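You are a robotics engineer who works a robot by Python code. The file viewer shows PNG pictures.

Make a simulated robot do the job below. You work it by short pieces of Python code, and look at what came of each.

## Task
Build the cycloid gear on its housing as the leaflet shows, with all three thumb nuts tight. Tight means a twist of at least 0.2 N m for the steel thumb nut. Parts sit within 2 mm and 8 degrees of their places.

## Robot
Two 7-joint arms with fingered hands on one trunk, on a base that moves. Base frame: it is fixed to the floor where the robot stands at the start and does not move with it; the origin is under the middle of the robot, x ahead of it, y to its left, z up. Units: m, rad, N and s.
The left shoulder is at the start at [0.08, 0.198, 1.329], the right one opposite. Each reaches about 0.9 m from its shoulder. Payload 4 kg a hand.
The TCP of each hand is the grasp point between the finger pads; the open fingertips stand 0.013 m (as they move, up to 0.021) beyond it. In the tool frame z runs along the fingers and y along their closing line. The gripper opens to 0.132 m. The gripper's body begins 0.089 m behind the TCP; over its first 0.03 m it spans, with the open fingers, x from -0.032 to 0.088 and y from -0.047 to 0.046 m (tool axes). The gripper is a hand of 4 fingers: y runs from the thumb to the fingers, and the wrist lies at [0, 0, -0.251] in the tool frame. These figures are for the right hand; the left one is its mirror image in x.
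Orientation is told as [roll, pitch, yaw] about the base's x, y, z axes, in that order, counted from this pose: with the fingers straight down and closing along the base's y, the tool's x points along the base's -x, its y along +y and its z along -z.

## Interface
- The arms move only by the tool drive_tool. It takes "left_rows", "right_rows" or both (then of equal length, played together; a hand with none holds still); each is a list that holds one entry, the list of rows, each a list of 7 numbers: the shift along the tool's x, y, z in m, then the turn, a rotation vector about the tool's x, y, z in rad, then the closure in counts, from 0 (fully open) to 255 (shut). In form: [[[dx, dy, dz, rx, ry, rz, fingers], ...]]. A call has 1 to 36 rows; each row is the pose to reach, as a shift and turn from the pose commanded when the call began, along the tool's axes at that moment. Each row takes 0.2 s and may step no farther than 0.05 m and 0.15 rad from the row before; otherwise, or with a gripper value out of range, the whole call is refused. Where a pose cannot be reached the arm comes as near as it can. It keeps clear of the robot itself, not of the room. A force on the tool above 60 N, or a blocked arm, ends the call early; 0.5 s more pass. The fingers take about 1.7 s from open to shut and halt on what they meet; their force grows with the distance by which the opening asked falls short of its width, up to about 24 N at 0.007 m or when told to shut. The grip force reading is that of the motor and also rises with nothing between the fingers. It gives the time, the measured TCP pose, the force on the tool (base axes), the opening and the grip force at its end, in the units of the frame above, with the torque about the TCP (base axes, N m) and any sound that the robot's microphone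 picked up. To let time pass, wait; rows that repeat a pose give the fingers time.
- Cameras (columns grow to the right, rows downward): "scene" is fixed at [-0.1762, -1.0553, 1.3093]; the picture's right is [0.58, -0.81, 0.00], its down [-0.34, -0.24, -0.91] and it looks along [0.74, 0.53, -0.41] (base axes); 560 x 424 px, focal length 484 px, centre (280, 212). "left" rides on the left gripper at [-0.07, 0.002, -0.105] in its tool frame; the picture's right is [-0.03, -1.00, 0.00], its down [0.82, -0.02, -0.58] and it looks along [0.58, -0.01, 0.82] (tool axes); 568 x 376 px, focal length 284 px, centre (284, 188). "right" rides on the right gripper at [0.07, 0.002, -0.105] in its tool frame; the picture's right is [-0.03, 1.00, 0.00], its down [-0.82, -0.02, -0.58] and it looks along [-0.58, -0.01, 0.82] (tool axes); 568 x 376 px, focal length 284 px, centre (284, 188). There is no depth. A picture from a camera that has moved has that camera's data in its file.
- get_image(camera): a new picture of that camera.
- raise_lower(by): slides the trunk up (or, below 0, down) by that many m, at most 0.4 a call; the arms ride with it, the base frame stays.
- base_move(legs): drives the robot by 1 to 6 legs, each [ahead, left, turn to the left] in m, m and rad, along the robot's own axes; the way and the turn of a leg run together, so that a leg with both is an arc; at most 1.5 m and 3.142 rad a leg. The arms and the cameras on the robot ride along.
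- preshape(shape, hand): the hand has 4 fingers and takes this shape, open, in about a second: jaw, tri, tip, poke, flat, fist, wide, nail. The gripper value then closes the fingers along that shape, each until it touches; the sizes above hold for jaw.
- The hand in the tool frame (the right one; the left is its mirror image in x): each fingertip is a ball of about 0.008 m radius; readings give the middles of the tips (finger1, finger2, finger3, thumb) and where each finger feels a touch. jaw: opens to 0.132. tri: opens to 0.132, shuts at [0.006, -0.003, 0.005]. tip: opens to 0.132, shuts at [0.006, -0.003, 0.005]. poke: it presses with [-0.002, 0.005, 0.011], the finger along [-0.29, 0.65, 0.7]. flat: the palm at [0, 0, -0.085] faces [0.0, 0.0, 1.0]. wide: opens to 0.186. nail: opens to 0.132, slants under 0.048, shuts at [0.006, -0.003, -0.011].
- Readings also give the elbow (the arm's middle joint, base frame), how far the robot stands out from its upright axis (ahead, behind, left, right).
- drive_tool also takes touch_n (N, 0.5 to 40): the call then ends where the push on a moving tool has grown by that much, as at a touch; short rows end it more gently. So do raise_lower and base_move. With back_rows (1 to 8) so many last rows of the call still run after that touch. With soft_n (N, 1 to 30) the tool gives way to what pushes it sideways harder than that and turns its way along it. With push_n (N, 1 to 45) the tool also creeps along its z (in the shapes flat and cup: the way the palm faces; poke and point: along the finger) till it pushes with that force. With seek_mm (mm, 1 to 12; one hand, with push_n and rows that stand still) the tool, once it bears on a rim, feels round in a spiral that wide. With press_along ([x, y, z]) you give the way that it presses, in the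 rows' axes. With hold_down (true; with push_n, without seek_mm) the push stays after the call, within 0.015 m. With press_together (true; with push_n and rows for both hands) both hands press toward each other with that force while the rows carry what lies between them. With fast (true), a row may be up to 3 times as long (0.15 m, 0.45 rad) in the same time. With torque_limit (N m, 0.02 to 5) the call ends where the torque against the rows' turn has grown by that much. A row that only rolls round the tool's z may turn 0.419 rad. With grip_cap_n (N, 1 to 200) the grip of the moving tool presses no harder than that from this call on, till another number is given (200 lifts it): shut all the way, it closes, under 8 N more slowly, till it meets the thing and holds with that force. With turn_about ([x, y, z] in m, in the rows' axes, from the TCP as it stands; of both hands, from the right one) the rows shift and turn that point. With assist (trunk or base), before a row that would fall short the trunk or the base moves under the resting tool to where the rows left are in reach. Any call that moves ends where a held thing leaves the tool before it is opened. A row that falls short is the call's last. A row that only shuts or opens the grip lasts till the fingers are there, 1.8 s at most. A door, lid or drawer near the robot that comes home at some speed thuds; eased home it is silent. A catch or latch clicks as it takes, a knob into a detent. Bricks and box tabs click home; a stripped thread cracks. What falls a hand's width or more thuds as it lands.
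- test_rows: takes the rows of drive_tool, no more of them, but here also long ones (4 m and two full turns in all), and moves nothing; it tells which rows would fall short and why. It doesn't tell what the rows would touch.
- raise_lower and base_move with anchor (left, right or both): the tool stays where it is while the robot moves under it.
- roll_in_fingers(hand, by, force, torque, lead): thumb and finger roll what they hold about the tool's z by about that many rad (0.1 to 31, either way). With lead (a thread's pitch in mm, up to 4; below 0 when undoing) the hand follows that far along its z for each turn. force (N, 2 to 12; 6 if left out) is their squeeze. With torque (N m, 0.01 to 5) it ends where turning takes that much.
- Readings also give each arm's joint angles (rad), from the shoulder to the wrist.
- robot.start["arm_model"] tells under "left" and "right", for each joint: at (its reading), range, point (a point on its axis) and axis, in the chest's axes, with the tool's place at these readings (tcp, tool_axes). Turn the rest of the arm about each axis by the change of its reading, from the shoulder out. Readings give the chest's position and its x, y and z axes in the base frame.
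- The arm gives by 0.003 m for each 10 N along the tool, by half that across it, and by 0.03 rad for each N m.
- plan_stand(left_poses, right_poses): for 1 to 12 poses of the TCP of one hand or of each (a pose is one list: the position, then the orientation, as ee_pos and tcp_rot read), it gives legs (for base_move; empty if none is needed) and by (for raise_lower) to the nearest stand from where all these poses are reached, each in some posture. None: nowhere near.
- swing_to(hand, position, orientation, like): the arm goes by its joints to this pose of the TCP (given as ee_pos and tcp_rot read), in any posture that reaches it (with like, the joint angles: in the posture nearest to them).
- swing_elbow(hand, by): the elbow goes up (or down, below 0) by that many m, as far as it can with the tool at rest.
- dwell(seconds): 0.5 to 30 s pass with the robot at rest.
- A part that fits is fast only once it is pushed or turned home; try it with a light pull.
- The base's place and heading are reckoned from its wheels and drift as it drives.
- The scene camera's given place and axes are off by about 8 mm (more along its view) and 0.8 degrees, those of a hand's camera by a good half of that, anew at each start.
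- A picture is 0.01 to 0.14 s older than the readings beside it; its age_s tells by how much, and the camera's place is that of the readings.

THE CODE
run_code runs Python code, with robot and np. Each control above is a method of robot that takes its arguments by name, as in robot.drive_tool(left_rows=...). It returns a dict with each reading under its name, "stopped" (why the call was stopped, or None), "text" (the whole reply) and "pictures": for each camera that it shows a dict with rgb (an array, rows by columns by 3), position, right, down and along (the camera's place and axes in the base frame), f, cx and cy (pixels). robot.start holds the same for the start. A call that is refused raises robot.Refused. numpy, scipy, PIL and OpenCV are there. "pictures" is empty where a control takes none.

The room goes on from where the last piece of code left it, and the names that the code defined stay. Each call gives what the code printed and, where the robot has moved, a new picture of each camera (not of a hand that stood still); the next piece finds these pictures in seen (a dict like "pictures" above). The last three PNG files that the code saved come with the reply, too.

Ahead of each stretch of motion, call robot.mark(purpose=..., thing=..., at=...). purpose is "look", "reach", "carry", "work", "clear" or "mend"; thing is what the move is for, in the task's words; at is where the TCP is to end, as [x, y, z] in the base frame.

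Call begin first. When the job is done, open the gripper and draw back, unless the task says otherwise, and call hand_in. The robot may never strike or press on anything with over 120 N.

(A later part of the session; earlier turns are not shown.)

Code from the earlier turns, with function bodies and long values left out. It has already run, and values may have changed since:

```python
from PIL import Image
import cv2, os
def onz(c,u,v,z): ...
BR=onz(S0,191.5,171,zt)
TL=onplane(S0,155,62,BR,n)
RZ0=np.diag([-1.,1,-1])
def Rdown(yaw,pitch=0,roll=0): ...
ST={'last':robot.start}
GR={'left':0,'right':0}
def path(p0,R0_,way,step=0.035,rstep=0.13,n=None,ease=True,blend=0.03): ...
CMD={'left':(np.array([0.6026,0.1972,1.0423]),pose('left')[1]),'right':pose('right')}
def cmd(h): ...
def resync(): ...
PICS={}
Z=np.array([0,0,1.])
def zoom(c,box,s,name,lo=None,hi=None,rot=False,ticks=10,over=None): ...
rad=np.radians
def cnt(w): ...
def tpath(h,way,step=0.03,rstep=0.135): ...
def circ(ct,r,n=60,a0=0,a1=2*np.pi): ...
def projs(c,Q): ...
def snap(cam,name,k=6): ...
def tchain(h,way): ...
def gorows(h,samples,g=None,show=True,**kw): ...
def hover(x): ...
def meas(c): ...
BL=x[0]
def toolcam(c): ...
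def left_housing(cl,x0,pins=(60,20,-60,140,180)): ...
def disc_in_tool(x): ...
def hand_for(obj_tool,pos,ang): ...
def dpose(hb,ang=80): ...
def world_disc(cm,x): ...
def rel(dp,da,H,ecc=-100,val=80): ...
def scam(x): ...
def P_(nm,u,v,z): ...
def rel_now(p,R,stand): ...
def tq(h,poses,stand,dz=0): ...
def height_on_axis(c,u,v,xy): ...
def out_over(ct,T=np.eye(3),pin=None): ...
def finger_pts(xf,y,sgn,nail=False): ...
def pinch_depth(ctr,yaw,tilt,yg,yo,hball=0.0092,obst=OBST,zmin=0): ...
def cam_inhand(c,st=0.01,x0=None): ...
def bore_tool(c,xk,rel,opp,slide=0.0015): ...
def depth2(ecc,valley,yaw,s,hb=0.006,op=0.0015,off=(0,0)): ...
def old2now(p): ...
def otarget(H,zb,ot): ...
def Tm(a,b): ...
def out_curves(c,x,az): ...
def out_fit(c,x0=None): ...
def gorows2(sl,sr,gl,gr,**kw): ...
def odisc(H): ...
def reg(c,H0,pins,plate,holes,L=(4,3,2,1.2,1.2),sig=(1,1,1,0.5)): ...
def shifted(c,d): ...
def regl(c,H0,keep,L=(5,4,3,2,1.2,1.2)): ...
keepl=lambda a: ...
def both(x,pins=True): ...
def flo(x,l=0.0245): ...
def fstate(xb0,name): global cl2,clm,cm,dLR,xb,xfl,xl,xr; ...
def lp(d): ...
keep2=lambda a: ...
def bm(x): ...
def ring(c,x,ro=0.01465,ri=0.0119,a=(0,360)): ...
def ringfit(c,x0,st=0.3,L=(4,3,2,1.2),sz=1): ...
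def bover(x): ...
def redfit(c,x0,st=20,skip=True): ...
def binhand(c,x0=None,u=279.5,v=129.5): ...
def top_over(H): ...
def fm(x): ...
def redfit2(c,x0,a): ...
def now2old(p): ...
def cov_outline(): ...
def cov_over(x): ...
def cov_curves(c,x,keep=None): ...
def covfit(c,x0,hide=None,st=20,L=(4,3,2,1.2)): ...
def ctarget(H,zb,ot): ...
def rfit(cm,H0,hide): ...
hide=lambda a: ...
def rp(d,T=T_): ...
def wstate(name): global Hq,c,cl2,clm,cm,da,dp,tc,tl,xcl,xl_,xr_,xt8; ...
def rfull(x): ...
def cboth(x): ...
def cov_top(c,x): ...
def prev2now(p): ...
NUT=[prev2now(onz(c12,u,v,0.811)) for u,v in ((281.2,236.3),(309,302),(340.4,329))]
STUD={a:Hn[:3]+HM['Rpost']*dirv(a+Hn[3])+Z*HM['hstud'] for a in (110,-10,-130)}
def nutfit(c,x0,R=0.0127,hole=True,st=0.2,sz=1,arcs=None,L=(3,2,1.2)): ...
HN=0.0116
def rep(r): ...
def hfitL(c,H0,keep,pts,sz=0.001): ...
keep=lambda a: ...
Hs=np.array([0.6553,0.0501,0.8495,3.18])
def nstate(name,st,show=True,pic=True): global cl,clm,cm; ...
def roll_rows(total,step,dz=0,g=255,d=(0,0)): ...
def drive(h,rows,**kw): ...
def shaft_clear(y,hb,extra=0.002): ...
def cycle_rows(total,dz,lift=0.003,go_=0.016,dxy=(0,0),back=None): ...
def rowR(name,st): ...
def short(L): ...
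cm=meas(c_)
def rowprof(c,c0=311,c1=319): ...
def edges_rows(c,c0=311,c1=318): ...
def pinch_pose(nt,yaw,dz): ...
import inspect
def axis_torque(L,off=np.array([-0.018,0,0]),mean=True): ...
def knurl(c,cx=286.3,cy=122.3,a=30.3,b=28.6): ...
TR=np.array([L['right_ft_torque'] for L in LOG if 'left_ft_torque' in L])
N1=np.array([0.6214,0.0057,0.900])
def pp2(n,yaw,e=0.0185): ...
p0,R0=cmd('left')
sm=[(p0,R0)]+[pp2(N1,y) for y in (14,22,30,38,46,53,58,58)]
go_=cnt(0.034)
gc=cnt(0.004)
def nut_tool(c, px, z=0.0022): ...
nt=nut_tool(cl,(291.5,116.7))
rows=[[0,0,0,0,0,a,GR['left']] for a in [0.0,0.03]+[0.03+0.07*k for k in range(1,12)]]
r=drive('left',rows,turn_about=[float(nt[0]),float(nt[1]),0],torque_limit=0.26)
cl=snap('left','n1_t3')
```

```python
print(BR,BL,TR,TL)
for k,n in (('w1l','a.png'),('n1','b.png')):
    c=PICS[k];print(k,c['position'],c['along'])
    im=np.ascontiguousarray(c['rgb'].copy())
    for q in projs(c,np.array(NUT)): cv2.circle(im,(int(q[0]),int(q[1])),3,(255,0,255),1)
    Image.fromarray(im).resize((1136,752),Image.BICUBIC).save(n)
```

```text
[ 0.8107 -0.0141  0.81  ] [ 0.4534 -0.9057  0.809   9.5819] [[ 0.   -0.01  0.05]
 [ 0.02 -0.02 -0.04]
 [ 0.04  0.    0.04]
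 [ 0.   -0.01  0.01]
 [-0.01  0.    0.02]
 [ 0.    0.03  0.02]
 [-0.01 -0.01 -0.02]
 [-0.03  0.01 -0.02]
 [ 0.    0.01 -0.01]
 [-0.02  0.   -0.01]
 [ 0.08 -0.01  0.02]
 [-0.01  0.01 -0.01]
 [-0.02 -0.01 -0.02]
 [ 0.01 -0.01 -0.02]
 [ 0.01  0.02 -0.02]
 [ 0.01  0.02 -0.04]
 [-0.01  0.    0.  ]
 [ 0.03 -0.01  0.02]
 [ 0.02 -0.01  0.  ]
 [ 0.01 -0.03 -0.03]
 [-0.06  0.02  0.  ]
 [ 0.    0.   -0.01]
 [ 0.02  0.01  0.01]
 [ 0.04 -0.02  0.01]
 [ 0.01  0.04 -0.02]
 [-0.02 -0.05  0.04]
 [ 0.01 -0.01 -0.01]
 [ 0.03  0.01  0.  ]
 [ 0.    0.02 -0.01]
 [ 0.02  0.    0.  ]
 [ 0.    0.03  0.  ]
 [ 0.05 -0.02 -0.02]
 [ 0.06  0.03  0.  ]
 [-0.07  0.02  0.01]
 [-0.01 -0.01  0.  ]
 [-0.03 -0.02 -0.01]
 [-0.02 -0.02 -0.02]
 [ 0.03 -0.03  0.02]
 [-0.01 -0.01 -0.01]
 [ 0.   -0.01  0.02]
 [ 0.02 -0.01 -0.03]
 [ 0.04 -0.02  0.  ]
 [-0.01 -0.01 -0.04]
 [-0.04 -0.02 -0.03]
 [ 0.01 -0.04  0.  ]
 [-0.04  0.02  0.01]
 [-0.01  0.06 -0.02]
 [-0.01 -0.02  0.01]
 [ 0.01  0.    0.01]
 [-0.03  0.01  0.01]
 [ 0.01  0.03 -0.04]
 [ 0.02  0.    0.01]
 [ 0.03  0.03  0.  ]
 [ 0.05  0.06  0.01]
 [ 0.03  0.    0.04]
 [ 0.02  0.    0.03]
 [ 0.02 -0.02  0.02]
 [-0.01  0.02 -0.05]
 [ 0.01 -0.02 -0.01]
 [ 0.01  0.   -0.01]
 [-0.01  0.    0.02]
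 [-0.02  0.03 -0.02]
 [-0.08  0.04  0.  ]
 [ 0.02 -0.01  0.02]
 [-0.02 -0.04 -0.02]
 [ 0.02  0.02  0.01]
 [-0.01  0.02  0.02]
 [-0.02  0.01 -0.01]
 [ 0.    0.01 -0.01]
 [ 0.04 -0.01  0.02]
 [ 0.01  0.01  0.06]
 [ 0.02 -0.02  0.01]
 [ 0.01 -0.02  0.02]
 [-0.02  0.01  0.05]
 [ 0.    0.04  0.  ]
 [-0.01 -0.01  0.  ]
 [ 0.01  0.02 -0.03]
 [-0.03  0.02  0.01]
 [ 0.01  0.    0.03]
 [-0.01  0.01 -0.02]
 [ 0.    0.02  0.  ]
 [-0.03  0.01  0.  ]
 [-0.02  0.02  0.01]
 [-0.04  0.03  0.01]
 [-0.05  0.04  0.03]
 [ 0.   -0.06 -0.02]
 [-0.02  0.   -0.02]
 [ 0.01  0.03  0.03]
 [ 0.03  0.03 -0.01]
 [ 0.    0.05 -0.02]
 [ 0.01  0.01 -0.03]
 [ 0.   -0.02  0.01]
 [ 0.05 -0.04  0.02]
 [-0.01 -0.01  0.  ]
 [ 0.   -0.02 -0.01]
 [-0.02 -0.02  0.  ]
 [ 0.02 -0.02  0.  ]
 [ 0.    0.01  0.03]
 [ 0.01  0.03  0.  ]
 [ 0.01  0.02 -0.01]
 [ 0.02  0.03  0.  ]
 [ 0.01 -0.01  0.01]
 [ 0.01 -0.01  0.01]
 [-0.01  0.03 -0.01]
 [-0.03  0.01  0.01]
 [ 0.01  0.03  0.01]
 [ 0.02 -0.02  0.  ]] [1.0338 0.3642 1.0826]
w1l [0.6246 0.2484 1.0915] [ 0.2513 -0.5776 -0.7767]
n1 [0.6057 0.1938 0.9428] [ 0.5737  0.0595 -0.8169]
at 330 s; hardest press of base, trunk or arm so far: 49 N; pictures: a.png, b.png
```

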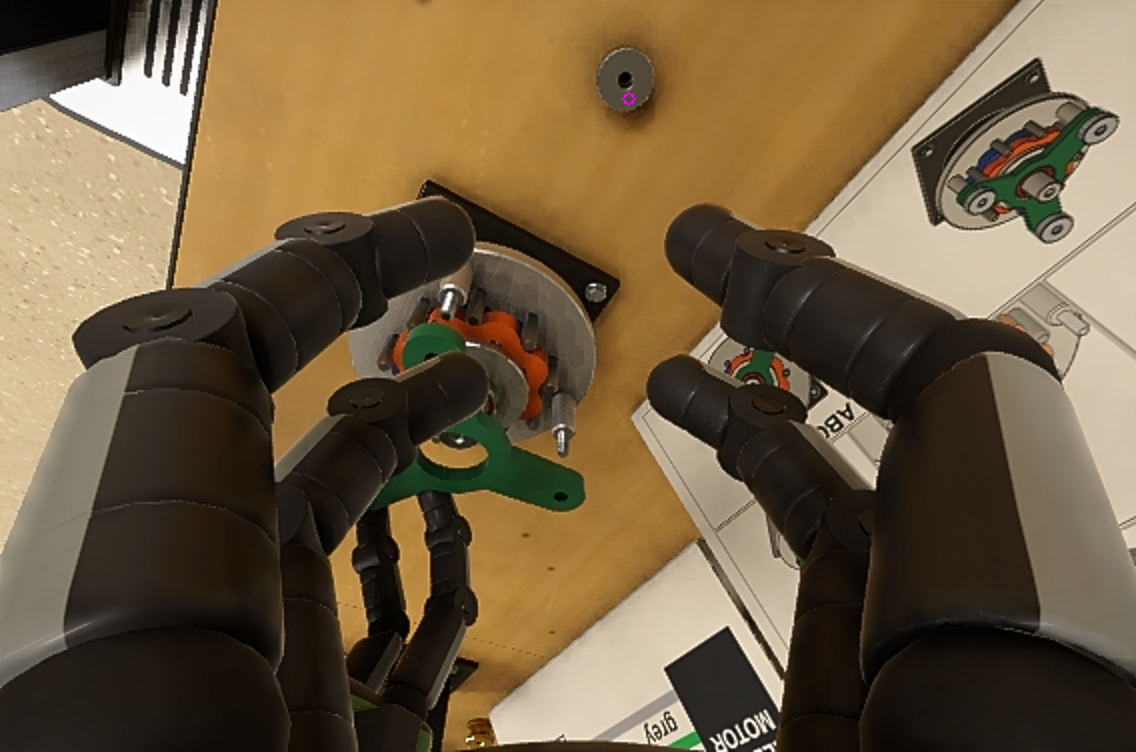

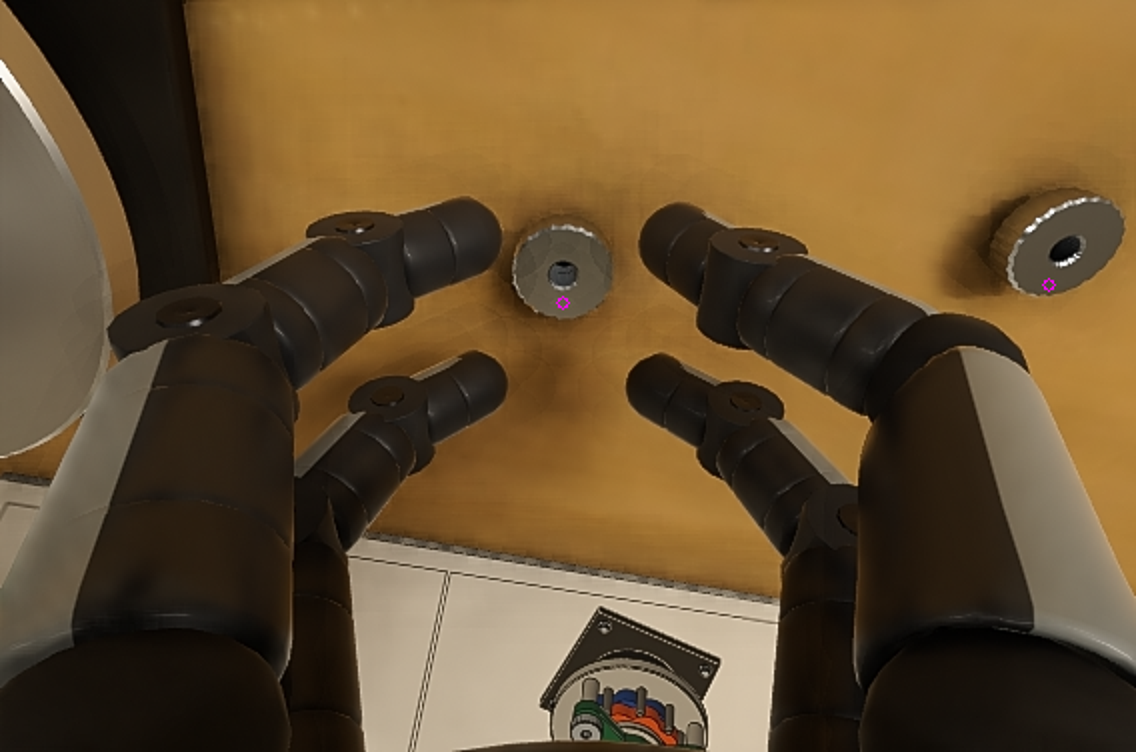

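```python
c=meas(PICS['n1'])
print(projs(c,np.array(NUT[:2])))
print('nut1',onz(c,281.5,137,0.8115),'nut2',onz(c,533.5,125,0.8115))
print('board foot',onz(c,180,267,0.80),onz(c,388,297,0.80),onz(c,0,237,0.80))
Rn=Rdown(rad(185))
n2=onz(c,533.5,125,0.8115)
way=[([0.601,0.0033,0.915],Rdown(rad(12))),([0.605,0.03,0.945],Rdown(rad(35))),([0.63,0.20,0.945],Rdown(rad(130))),([n2[0],n2[1],0.875],Rdown(rad(180))),([n2[0],n2[1],0.84],Rn)]
print(tchain('left',way));print(tpath('left',way,0.04,0.135))
```

```text
[[282.2117 138.6366]
 [530.9865 128.4263]]
nut1 [0.674  0.1991 0.8115] nut2 [0.654  0.3212 0.8115]
board foot [0.7966 0.1328 0.8   ] [0.8158 0.3043 0.8   ] [0.7781 0.0088 0.8   ]
every row is in reach
(24, 'every row is in reach')
at 330 s; hardest press of base, trunk or arm so far: 49 N; pictures: scene
```

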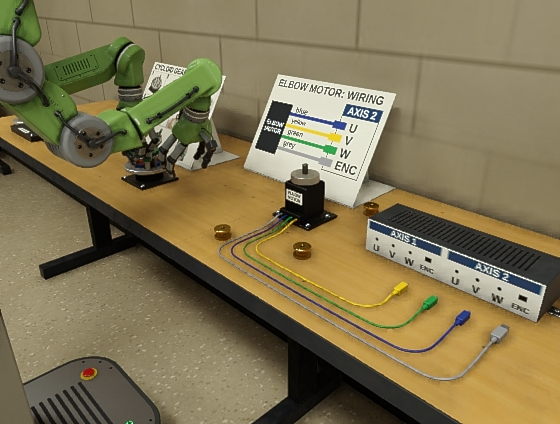

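```python
robot.mark(purpose='reach',thing='thumb nut 2',at=[float(n2[0]),float(n2[1]),0.84])
p0,R0=cmd('left')
sm=[(p0,R0)]+path(p0,R0,way,0.04,0.135)
gs=[cnt(0.034)]*6+[cnt(0.028)]*(len(sm)-6)
r=gorows('left',sm,gs,show=False);short(ST['last']);print(cmd('left')[0],ST['last']['left_joint angles'])
cl=snap('left','m2_h');clm=meas(cl)
x=nutfit(clm,np.r_[n2,0,0],sz=0.001);print(np.round(x[0],4),x[1:])
zoom(clm,(230,90,340,190),9,'a.png',over=[(projs(clm,circ(x[0][:3],0.0127,60)),(255,0,255))])
cr=meas(snap('right','m2_r'));zoom(cr,(280,225,350,290),14,'b.png')
```

```text
337.0 None [0.6527, 0.3194, 0.8417] [   0.5   -0.1 -174.9] [-0.8, -0.6, -0.4] [0.02, 0.01, 0.01] 0.1 []
[0.654  0.3212 0.84  ] [0.586, -0.204, 0.597, 1.452, 2.278, 2.344, 0.332]
[0.6547 0.3192 0.8114 0.0004 0.0049] (0.30998772454660467, 47)
at 337 s; hardest press of base, trunk or arm so far: 49 N; pictures: scene, left, a.png, b.png
```

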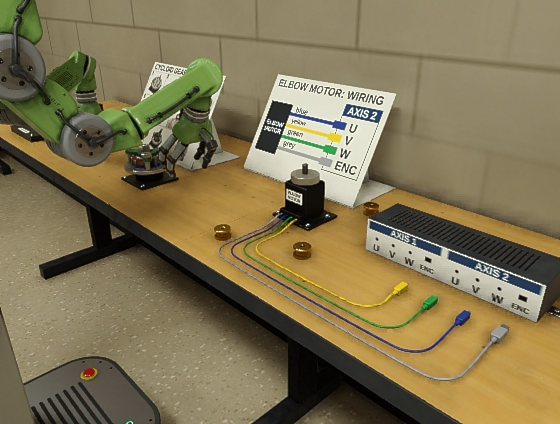

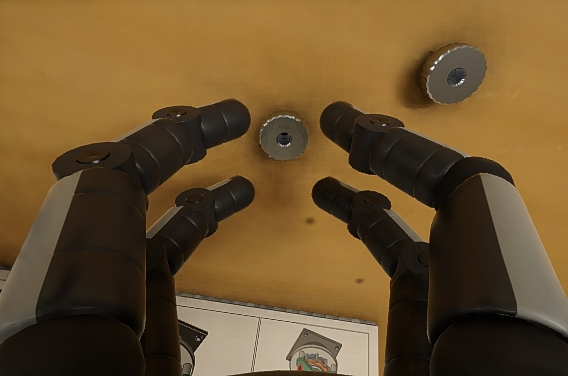

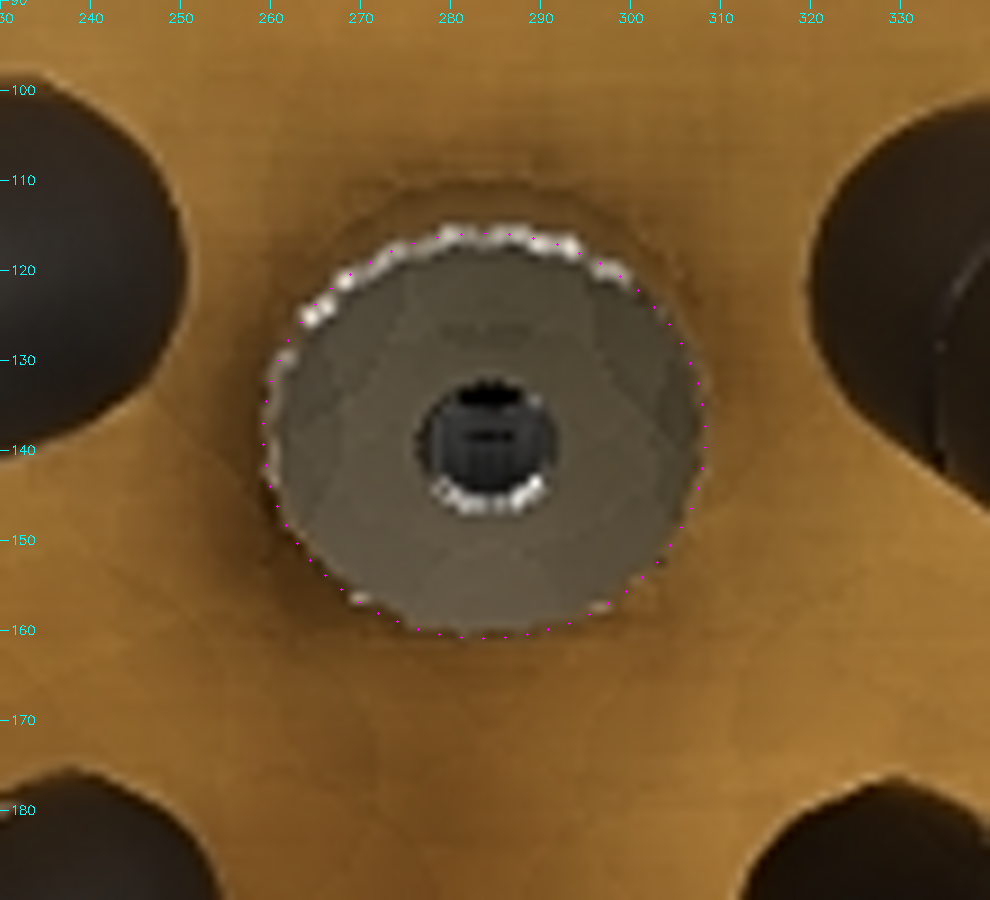

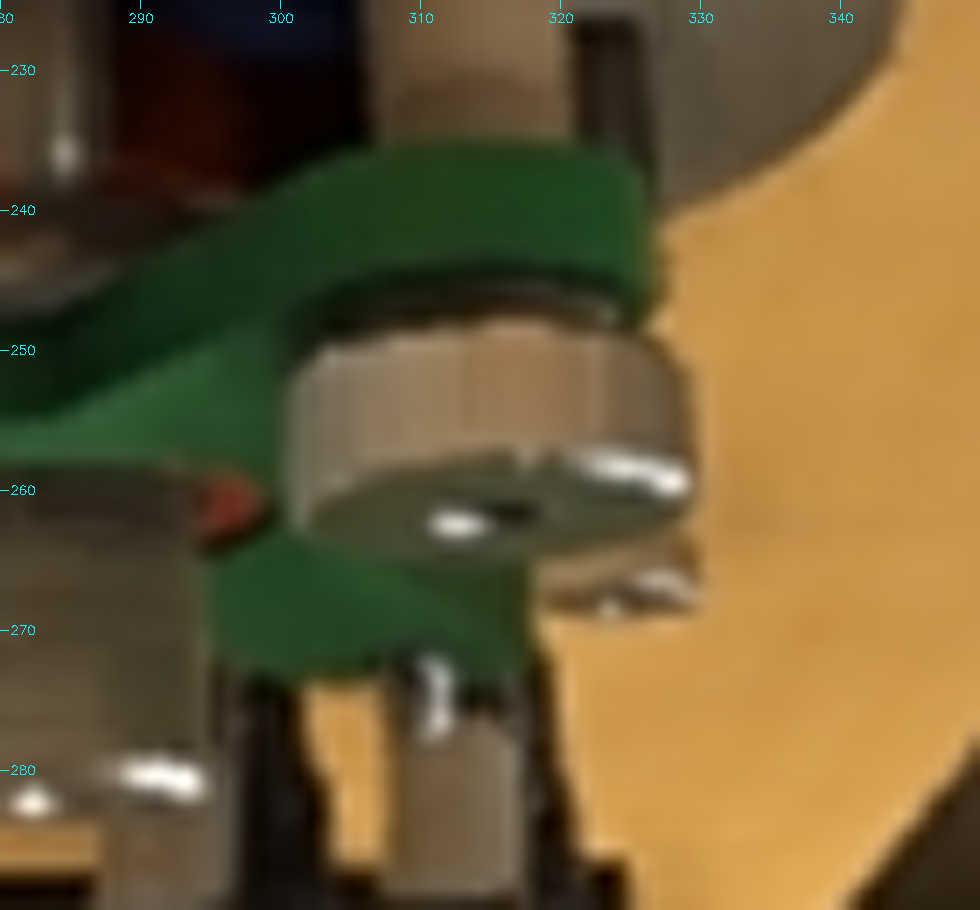

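```python
cr=meas(snap('right','m2_r',k=16))
st=STUD[-130];b=np.array([st[0],st[1],0])
ov=[(projs(cr,circ(b+Z*0.8835,0.0127,40)),(255,0,255)),(projs(cr,circ(b+Z*0.8977,0.0127,40)),(0,255,255))]
zoom(cr,(292,232,338,272),22,'a.png',lo=0,hi=110)
zoom(cr,(292,232,338,272),22,'b.png',lo=0,hi=200,over=ov)
zoom(meas(PICS['n1']),(485,85,568,160),12,'c.png',lo=0,hi=160)
print(cr['position'],np.linalg.norm(cr['position']-st))
```

```text
[ 0.6135 -0.2477  0.9628] 0.26260114831437426
at 337 s; hardest press of base, trunk or arm so far: 49 N; pictures: a.png, b.png, c.png
```

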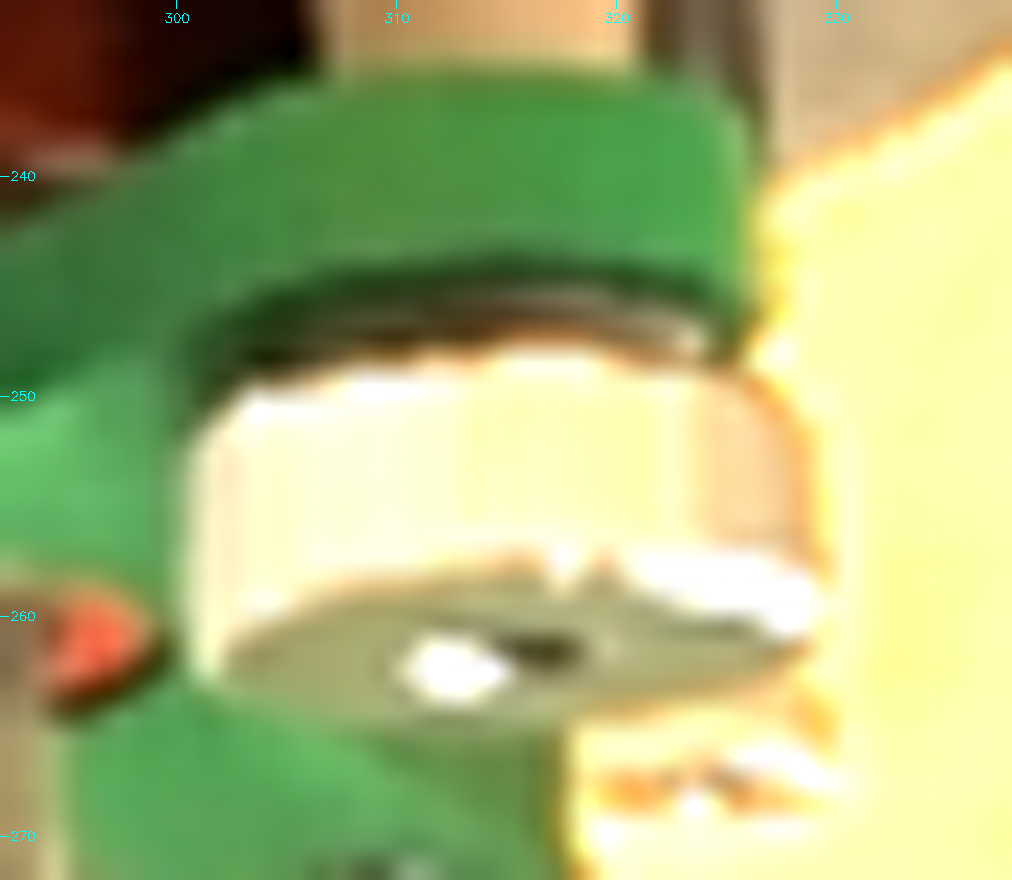

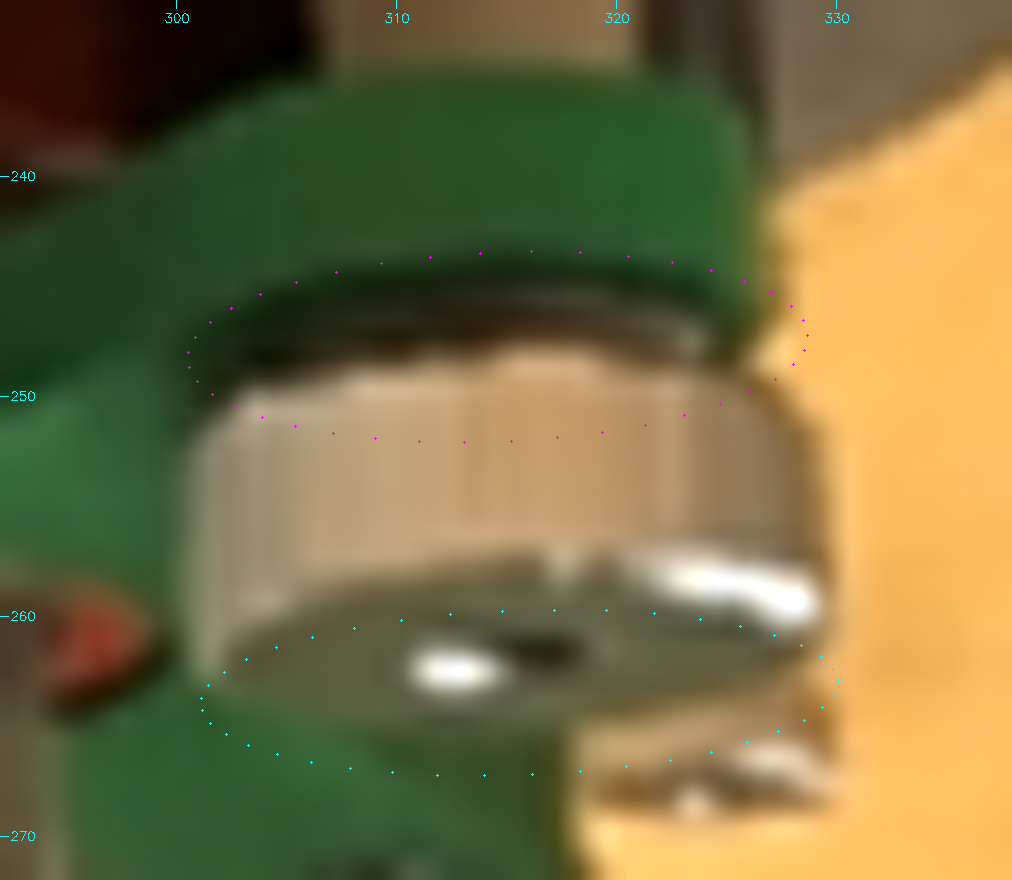

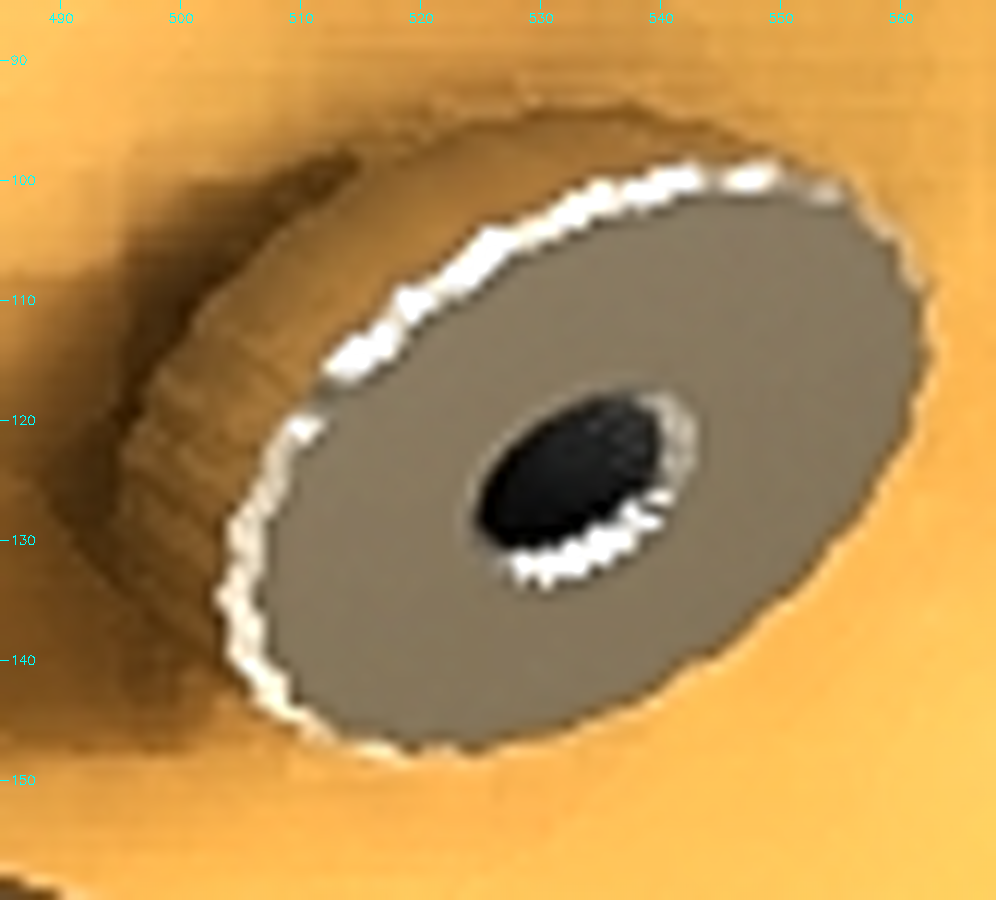

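```python
resync()
n2=np.array(x[0][:3]);Rn=Rdown(rad(185))
robot.mark(purpose='reach',thing='thumb nut 2',at=[float(n2[0]),float(n2[1]),0.815])
sm=[(np.array([n2[0],n2[1],z]),Rn) for z in (0.836,0.830,0.825,0.820,0.817,0.815)]
r=gorows('left',sm,cnt(0.028),show=False,touch_n=3);short(ST['last'])
if r['stopped']: resync()
r=drive('left',[[0,0,0,0,0,0,255]],grip_cap_n=9);short(ST['last']);print(ST['last']['left_fingertips'])
cl=snap('left','m2_g');clm=meas(cl)
xx=nutfit(toolcam(cl),[0,0,-0.0028,0,0],arcs=[(60,120),(150,210)],st=3,sz=0.003,L=(5,3,2,1.2));print('nut in hand',np.round(xx[0][:3]*1000,2),np.round(xx[0][3:],1),xx[1:])
zoom(clm,(235,115,335,205),8,'a.png')
zoom(meas(PICS['n3']),(235,115,335,205),8,'b.png')
```

```text
339.0 stopped in row 6 (left hand): the force on the tool changed by as much as was asked; the c [0.6558, 0.3208, 0.8137] [  -0.3    0.1 -174.9] [-0.1, -0.2, 0.1] [0.0, -0.02, 0.0] 0.0 []
340.7 None [0.6554, 0.3189, 0.8147] [  -0.3    0.2 -174.9] [0.2, 0.3, -0.4] [0.04, 0.02, 0.0] 9.5 []
[[-0.0184, 0.0084, 0.0047], [0.0178, 0.0089, 0.0046], [0.0187, -0.0057, 0.005], [-0.0177, -0.0046, 0.0064]]
nut in hand [-0.06  1.73 -2.09] [-1.3 -0.7] (0.3001688079504818, 34)
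at 341 s; hardest press of base, trunk or arm so far: 49 N; pictures: scene, left, a.png, b.png
```

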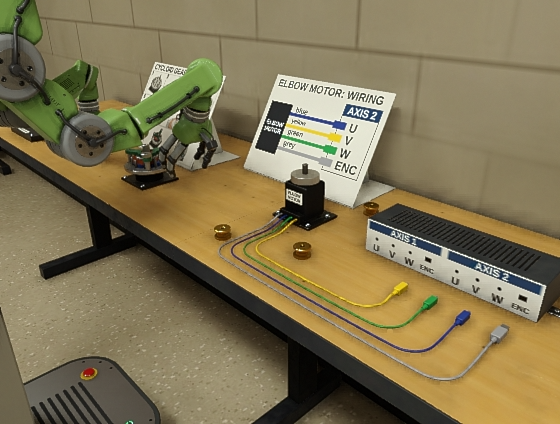

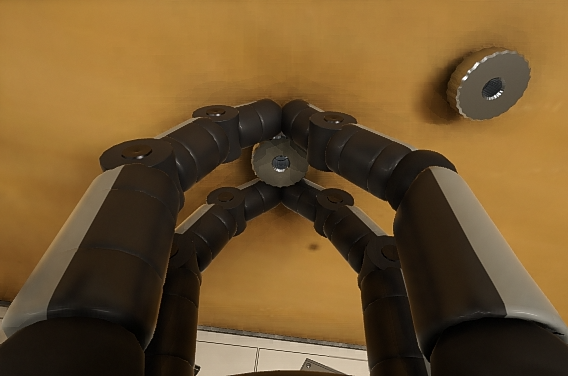

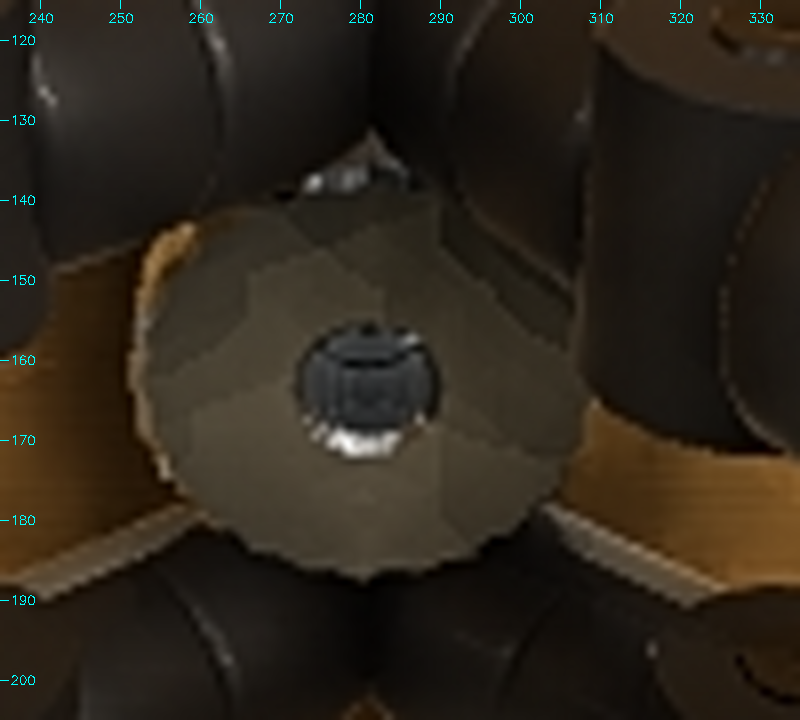

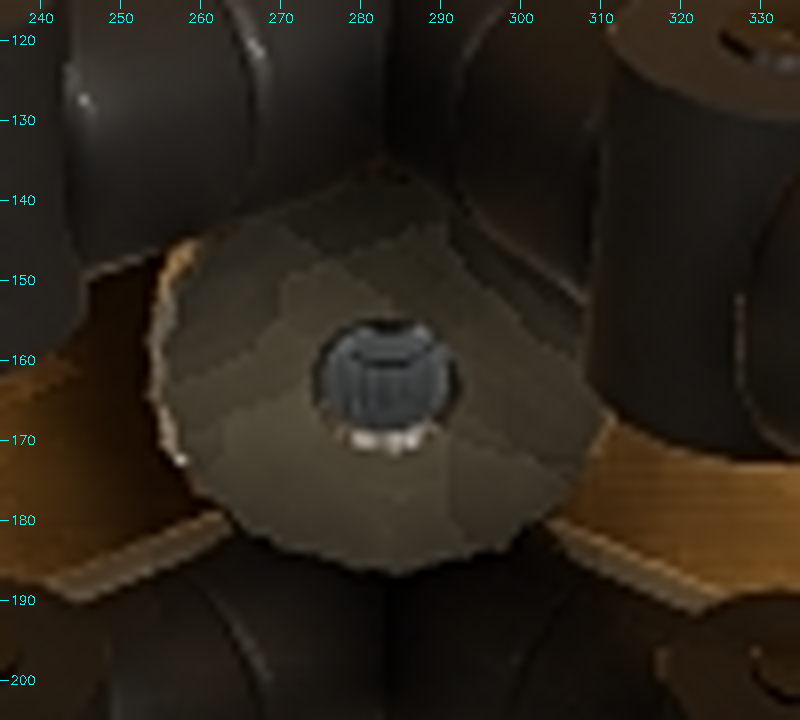

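```python
resync();HN=0.012
off2=RZ0@xx[0][:3];print(off2)
st=STUD[-10];R280=Rdown(rad(280))
tgt=st+Z*(0.005+HN)-R280@off2;print(tgt)
p0,R0=cmd('left')
way=[(p0+Z*0.02,R0),([0.66,0.28,0.89],Rdown(rad(200))),([0.68,0.16,0.945],Rdown(rad(240))),([tgt[0],tgt[1]+0.005,0.942],Rdown(rad(275))),([tgt[0],tgt[1],0.925],R280),(tgt,R280)]
print(tpath('left',way,0.035,0.13))
print(tchain('left',way+[(tgt-Z*0.006,Rdown(rad(y))) for y in (220,160,100,40,0,-25)]))
print(tchain('left',way+[(tgt-Z*0.006,Rdown(rad(y))) for y in (290,300)]))
print(tchain('left',way+[(tgt-Z*0.006,Rdown(rad(y))) for y in (220,160,100,40,0,-25,-40,-50,-60)]))
```

```text
[0.0001 0.0017 0.0021]
[0.7092 0.0427 0.9105]
(15, 'every row is in reach')
left hand would fall short: row 11, 12 (row 11: joint 6, 7 at its end (1 is at the shoulder); short by 0.001 m and 0.698 rad; another posture of the arm reaches the last pose; with assist the robot looks for a place from which the rows are in reach)
every row is in reach
left hand would fall short: row 11, 12, 13 (row 11: joint 6, 7 at its end (1 is at the shoulder); short by 0.001 m and 0.698 rad; another posture of the arm reaches the last pose; with assist the robot looks for a place from which the rows are in reach)
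at 341 s; hardest press of base, trunk or arm so far: 49 N; pictures: scene
```

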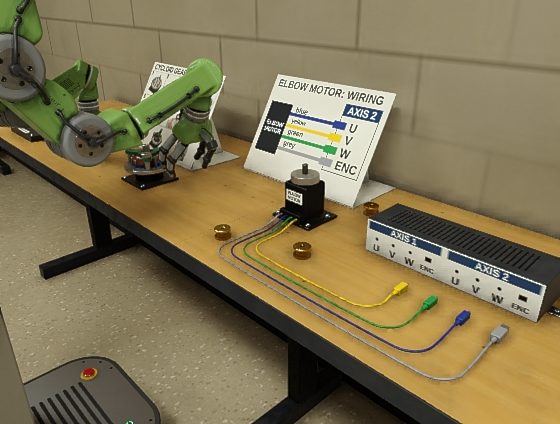

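```python
print([ (j['range']) for j in robot.start['arm_model']['left']['joints']] if 'joints' in robot.start['arm_model']['left'] else robot.start['arm_model']['left'])
print(ST['last']['left_joint angles'])
for ys in ([300,315,330,345,355],[250,220,190,160,130,100,80,60,50,40,30,20,10,0,-10,-20,-30]):
    print(ys,tchain('left',way+[(tgt-Z*0.006,Rdown(rad(y))) for y in ys]))
```

```text
{'at': [-0.00157, 0.35884, 1.27147, 0.31433, 2.13332, 2.53073, -2.57733], 'range': [[-1.8675, 1.8675], [-1.15192, 2.16421], [-0.45379, 1.65806], [0.03491, 2.56563], [-2.86234, 2.86234], [-2.86234, 2.86234], [-3.00197, 3.00197]], 'point': [[0.0769, 0.1976, 0.1003], [0.0771, 0.1976, 0.0003], [0.1364, 0.1975, -0.1568], [0.3018, 0.1972, -0.1105], [0.4058, 0.1971, -0.1082], [0.5988, 0.1968, -0.032], [0.5991, 0.1967, -0.102]], 'axis': [[-0.0022, 0.0001, 1.0], [-0.0017, -1.0, 0.0001], [-0.0017, -1.0, 0.0001], [-0.0017, -1.0, 0.0001], [-0.9301, 0.0015, -0.3672], [-0.7334, 0.4631, 0.4976], [-0.0034, 0.0002, 1.0]], 'slides': [False, False, False, False, False, False, False], 'tcp': [0.5997, 0.1967, -0.2833], 'tool_axes': [[-1.0, -0.0001, -0.0034], [-0.0001, 1.0, -0.0002], [0.0034, -0.0002, -1.0]]}
[0.576, -0.173, 0.515, 1.435, 2.351, 2.217, 0.421]
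[300, 315, 330, 345, 355] left hand would fall short: row 9, 10, 11 (row 9: joint 6, 7 at its end (1 is at the shoulder); short by 0.002 m and 0.175 rad; another posture of the arm reaches the last pose; with assist the robot looks for a place from which the rows are in reach)
[250, 220, 190, 160, 130, 100, 80, 60, 50, 40, 30, 20, 10, 0, -10, -20, -30] left hand would fall short: row 20, 21, 22, 23 (row 20: joint 6, 7 at its end (1 is at the shoulder); short by 0.001 m and 0.698 rad; another posture of the arm reaches the last pose; with assist the robot looks for a place from which the rows are in reach)
at 341 s; hardest press of base, trunk or arm so far: 49 N; pictures: scene
```

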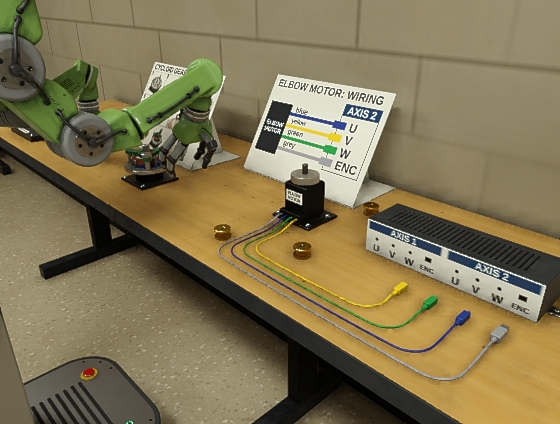

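```python
def vrows(seq,y0,g=None):
    p0,R0=cmd('left');g=GR['left'] if g is None else g
    return [[float(v) for v in list(R0.T@(np.array(p)-p0))+[0,0,-rad(y-y0),g]] for p,y in seq]
seq0=[(p0+Z*0.02,185),([0.66,0.28,0.89],205),([0.68,0.16,0.945],250),([tgt[0],tgt[1]+0.005,0.942],292),(tgt,300)]
for ys in ([200,100,40,10,0,-5,-15,-25,-35],[305,310,315,320,325]):
    print(ys,robot.test_rows(left_rows=[vrows(seq0+[(tgt-Z*0.006,y) for y in ys],185)])['text'].split('\n')[0])
```

```text
[200, 100, 40, 10, 0, -5, -15, -25, -35] every row is in reach
[305, 310, 315, 320, 325] left hand would fall short: row 10 (row 10: joint 6, 7 at its end (1 is at the shoulder); short by 0.002 m and 0.087 rad; another posture of the arm reaches the last pose; with assist the robot looks for a place from which the rows are in reach)
at 341 s; hardest press of base, trunk or arm so far: 49 N; pictures: scene
```

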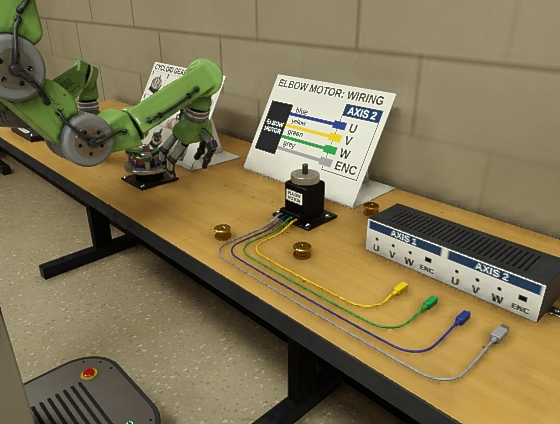

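```python
R290=Rdown(rad(290));tgt=st+Z*(0.005+HN)-R290@off2
robot.mark(purpose='carry',thing='thumb nut 2',at=[float(v) for v in tgt])
p0,R0=cmd('left')
way=[(p0+Z*0.025,R0),([0.66,0.28,0.895],Rdown(rad(205))),([0.685,0.16,0.947],Rdown(rad(248))),([tgt[0],tgt[1]+0.008,0.943],Rdown(rad(284))),([tgt[0],tgt[1],0.925],R290),(tgt,R290)]
sm=path(p0,R0,way,0.03,0.125);sm=[(p0+Z*0.005,R0)]+sm
print(len(sm),np.round([s[0] for s in sm[-6:]],4))
r=gorows('left',sm,255,show=False)
nstate('m2_a',st)
zoom(clm,(120,20,450,260),3,'c.png',over=[(projs(clm,hover(Hs)),(255,0,255)),(projs(clm,circ(st,0.003,20)),(0,255,255))])
```

```text
18 [[0.6942 0.1184 0.9455]
 [0.699  0.0967 0.9447]
 [0.7039 0.0749 0.9439]
 [0.7078 0.0555 0.9392]
 [0.7093 0.0436 0.9229]
 [0.7093 0.0425 0.9105]]
t 344.8 None [0.7093, 0.0447, 0.9107] [ -0.5   0.1 -70.1] F [-0.5, -0.4, -0.5] None T [-0.04, -0.04, 0.01] w 0.0 8.7
   ['left_joint angles: [-0.162, -0.012, 0.553, 1.497, 1.913, 2.793, 2.548]', "left joints allow a turn about the tool's z of: [6.109, -0.524]"]
   nut in hand [ 0.72  1.57 -0.7 ] [-0.2 -1.3] (0.09431158156554753, 34)
   stud - nut bottom [-0.12 -1.45 -6.59]
at 345 s; hardest press of base, trunk or arm so far: 49 N; pictures: scene, left, a.png, b.png, c.png
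```

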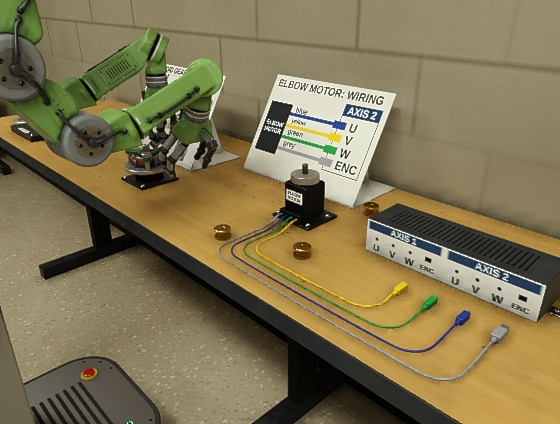

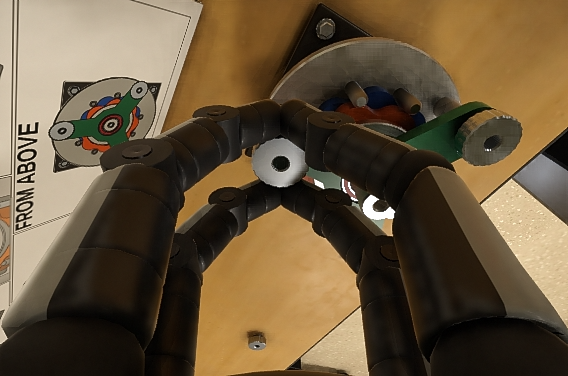

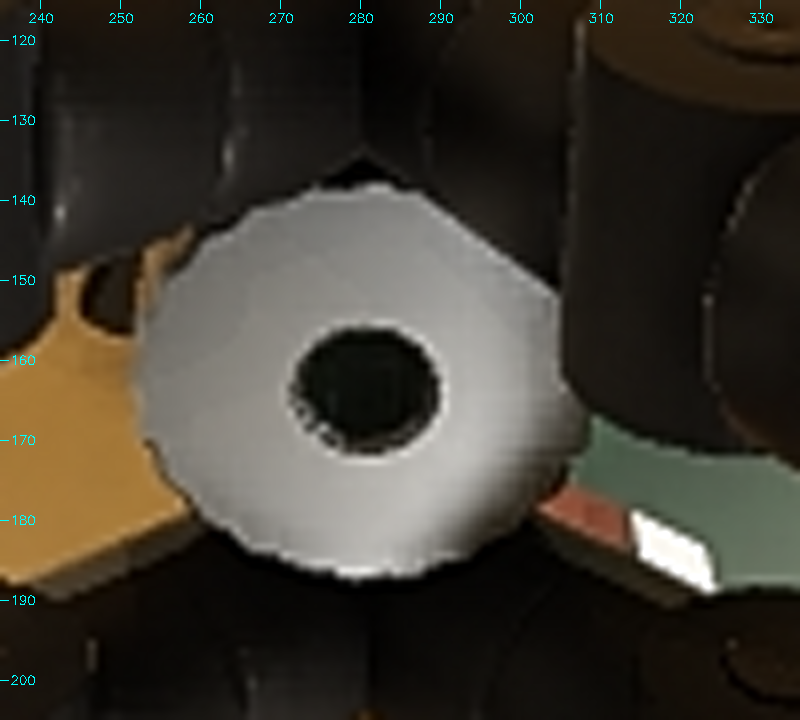

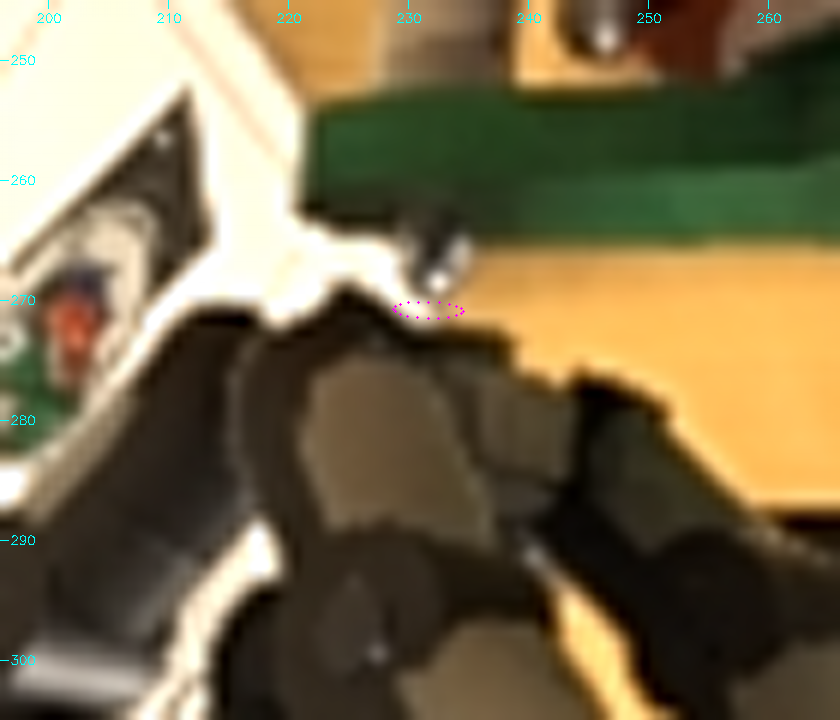

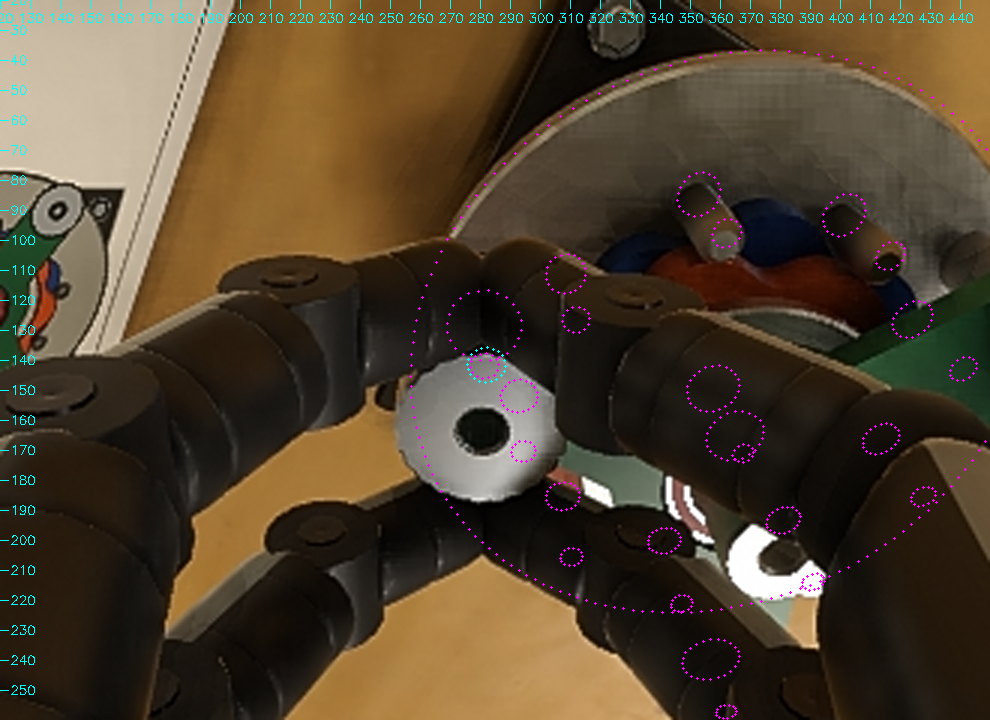

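```python
zoom(clm,(330,25,450,125),8,'a.png',over=[(projs(clm,hover(Hs)),(255,0,255))])
zoom(clm,(430,90,540,180),9,'b.png')
b=np.array([st[0],st[1],0])
ov=[(projs(cm,circ(b+Z*0.8965,0.0085,30)),(255,0,255)),(projs(cm,circ(b+Z*0.8995,0.0127,40)),(0,255,255)),(projs(cm,circ(b+Z*0.9085,0.0127,40)),(0,255,255)),(projs(cm,circ(b+Z*0.8895,0.003,20)),(255,255,0))]
zoom(cm,(208,255,256,298),21,'c.png',lo=0,hi=120,over=ov)
```

```text
at 345 s; hardest press of base, trunk or arm so far: 49 N; pictures: a.png, b.png, c.png
```

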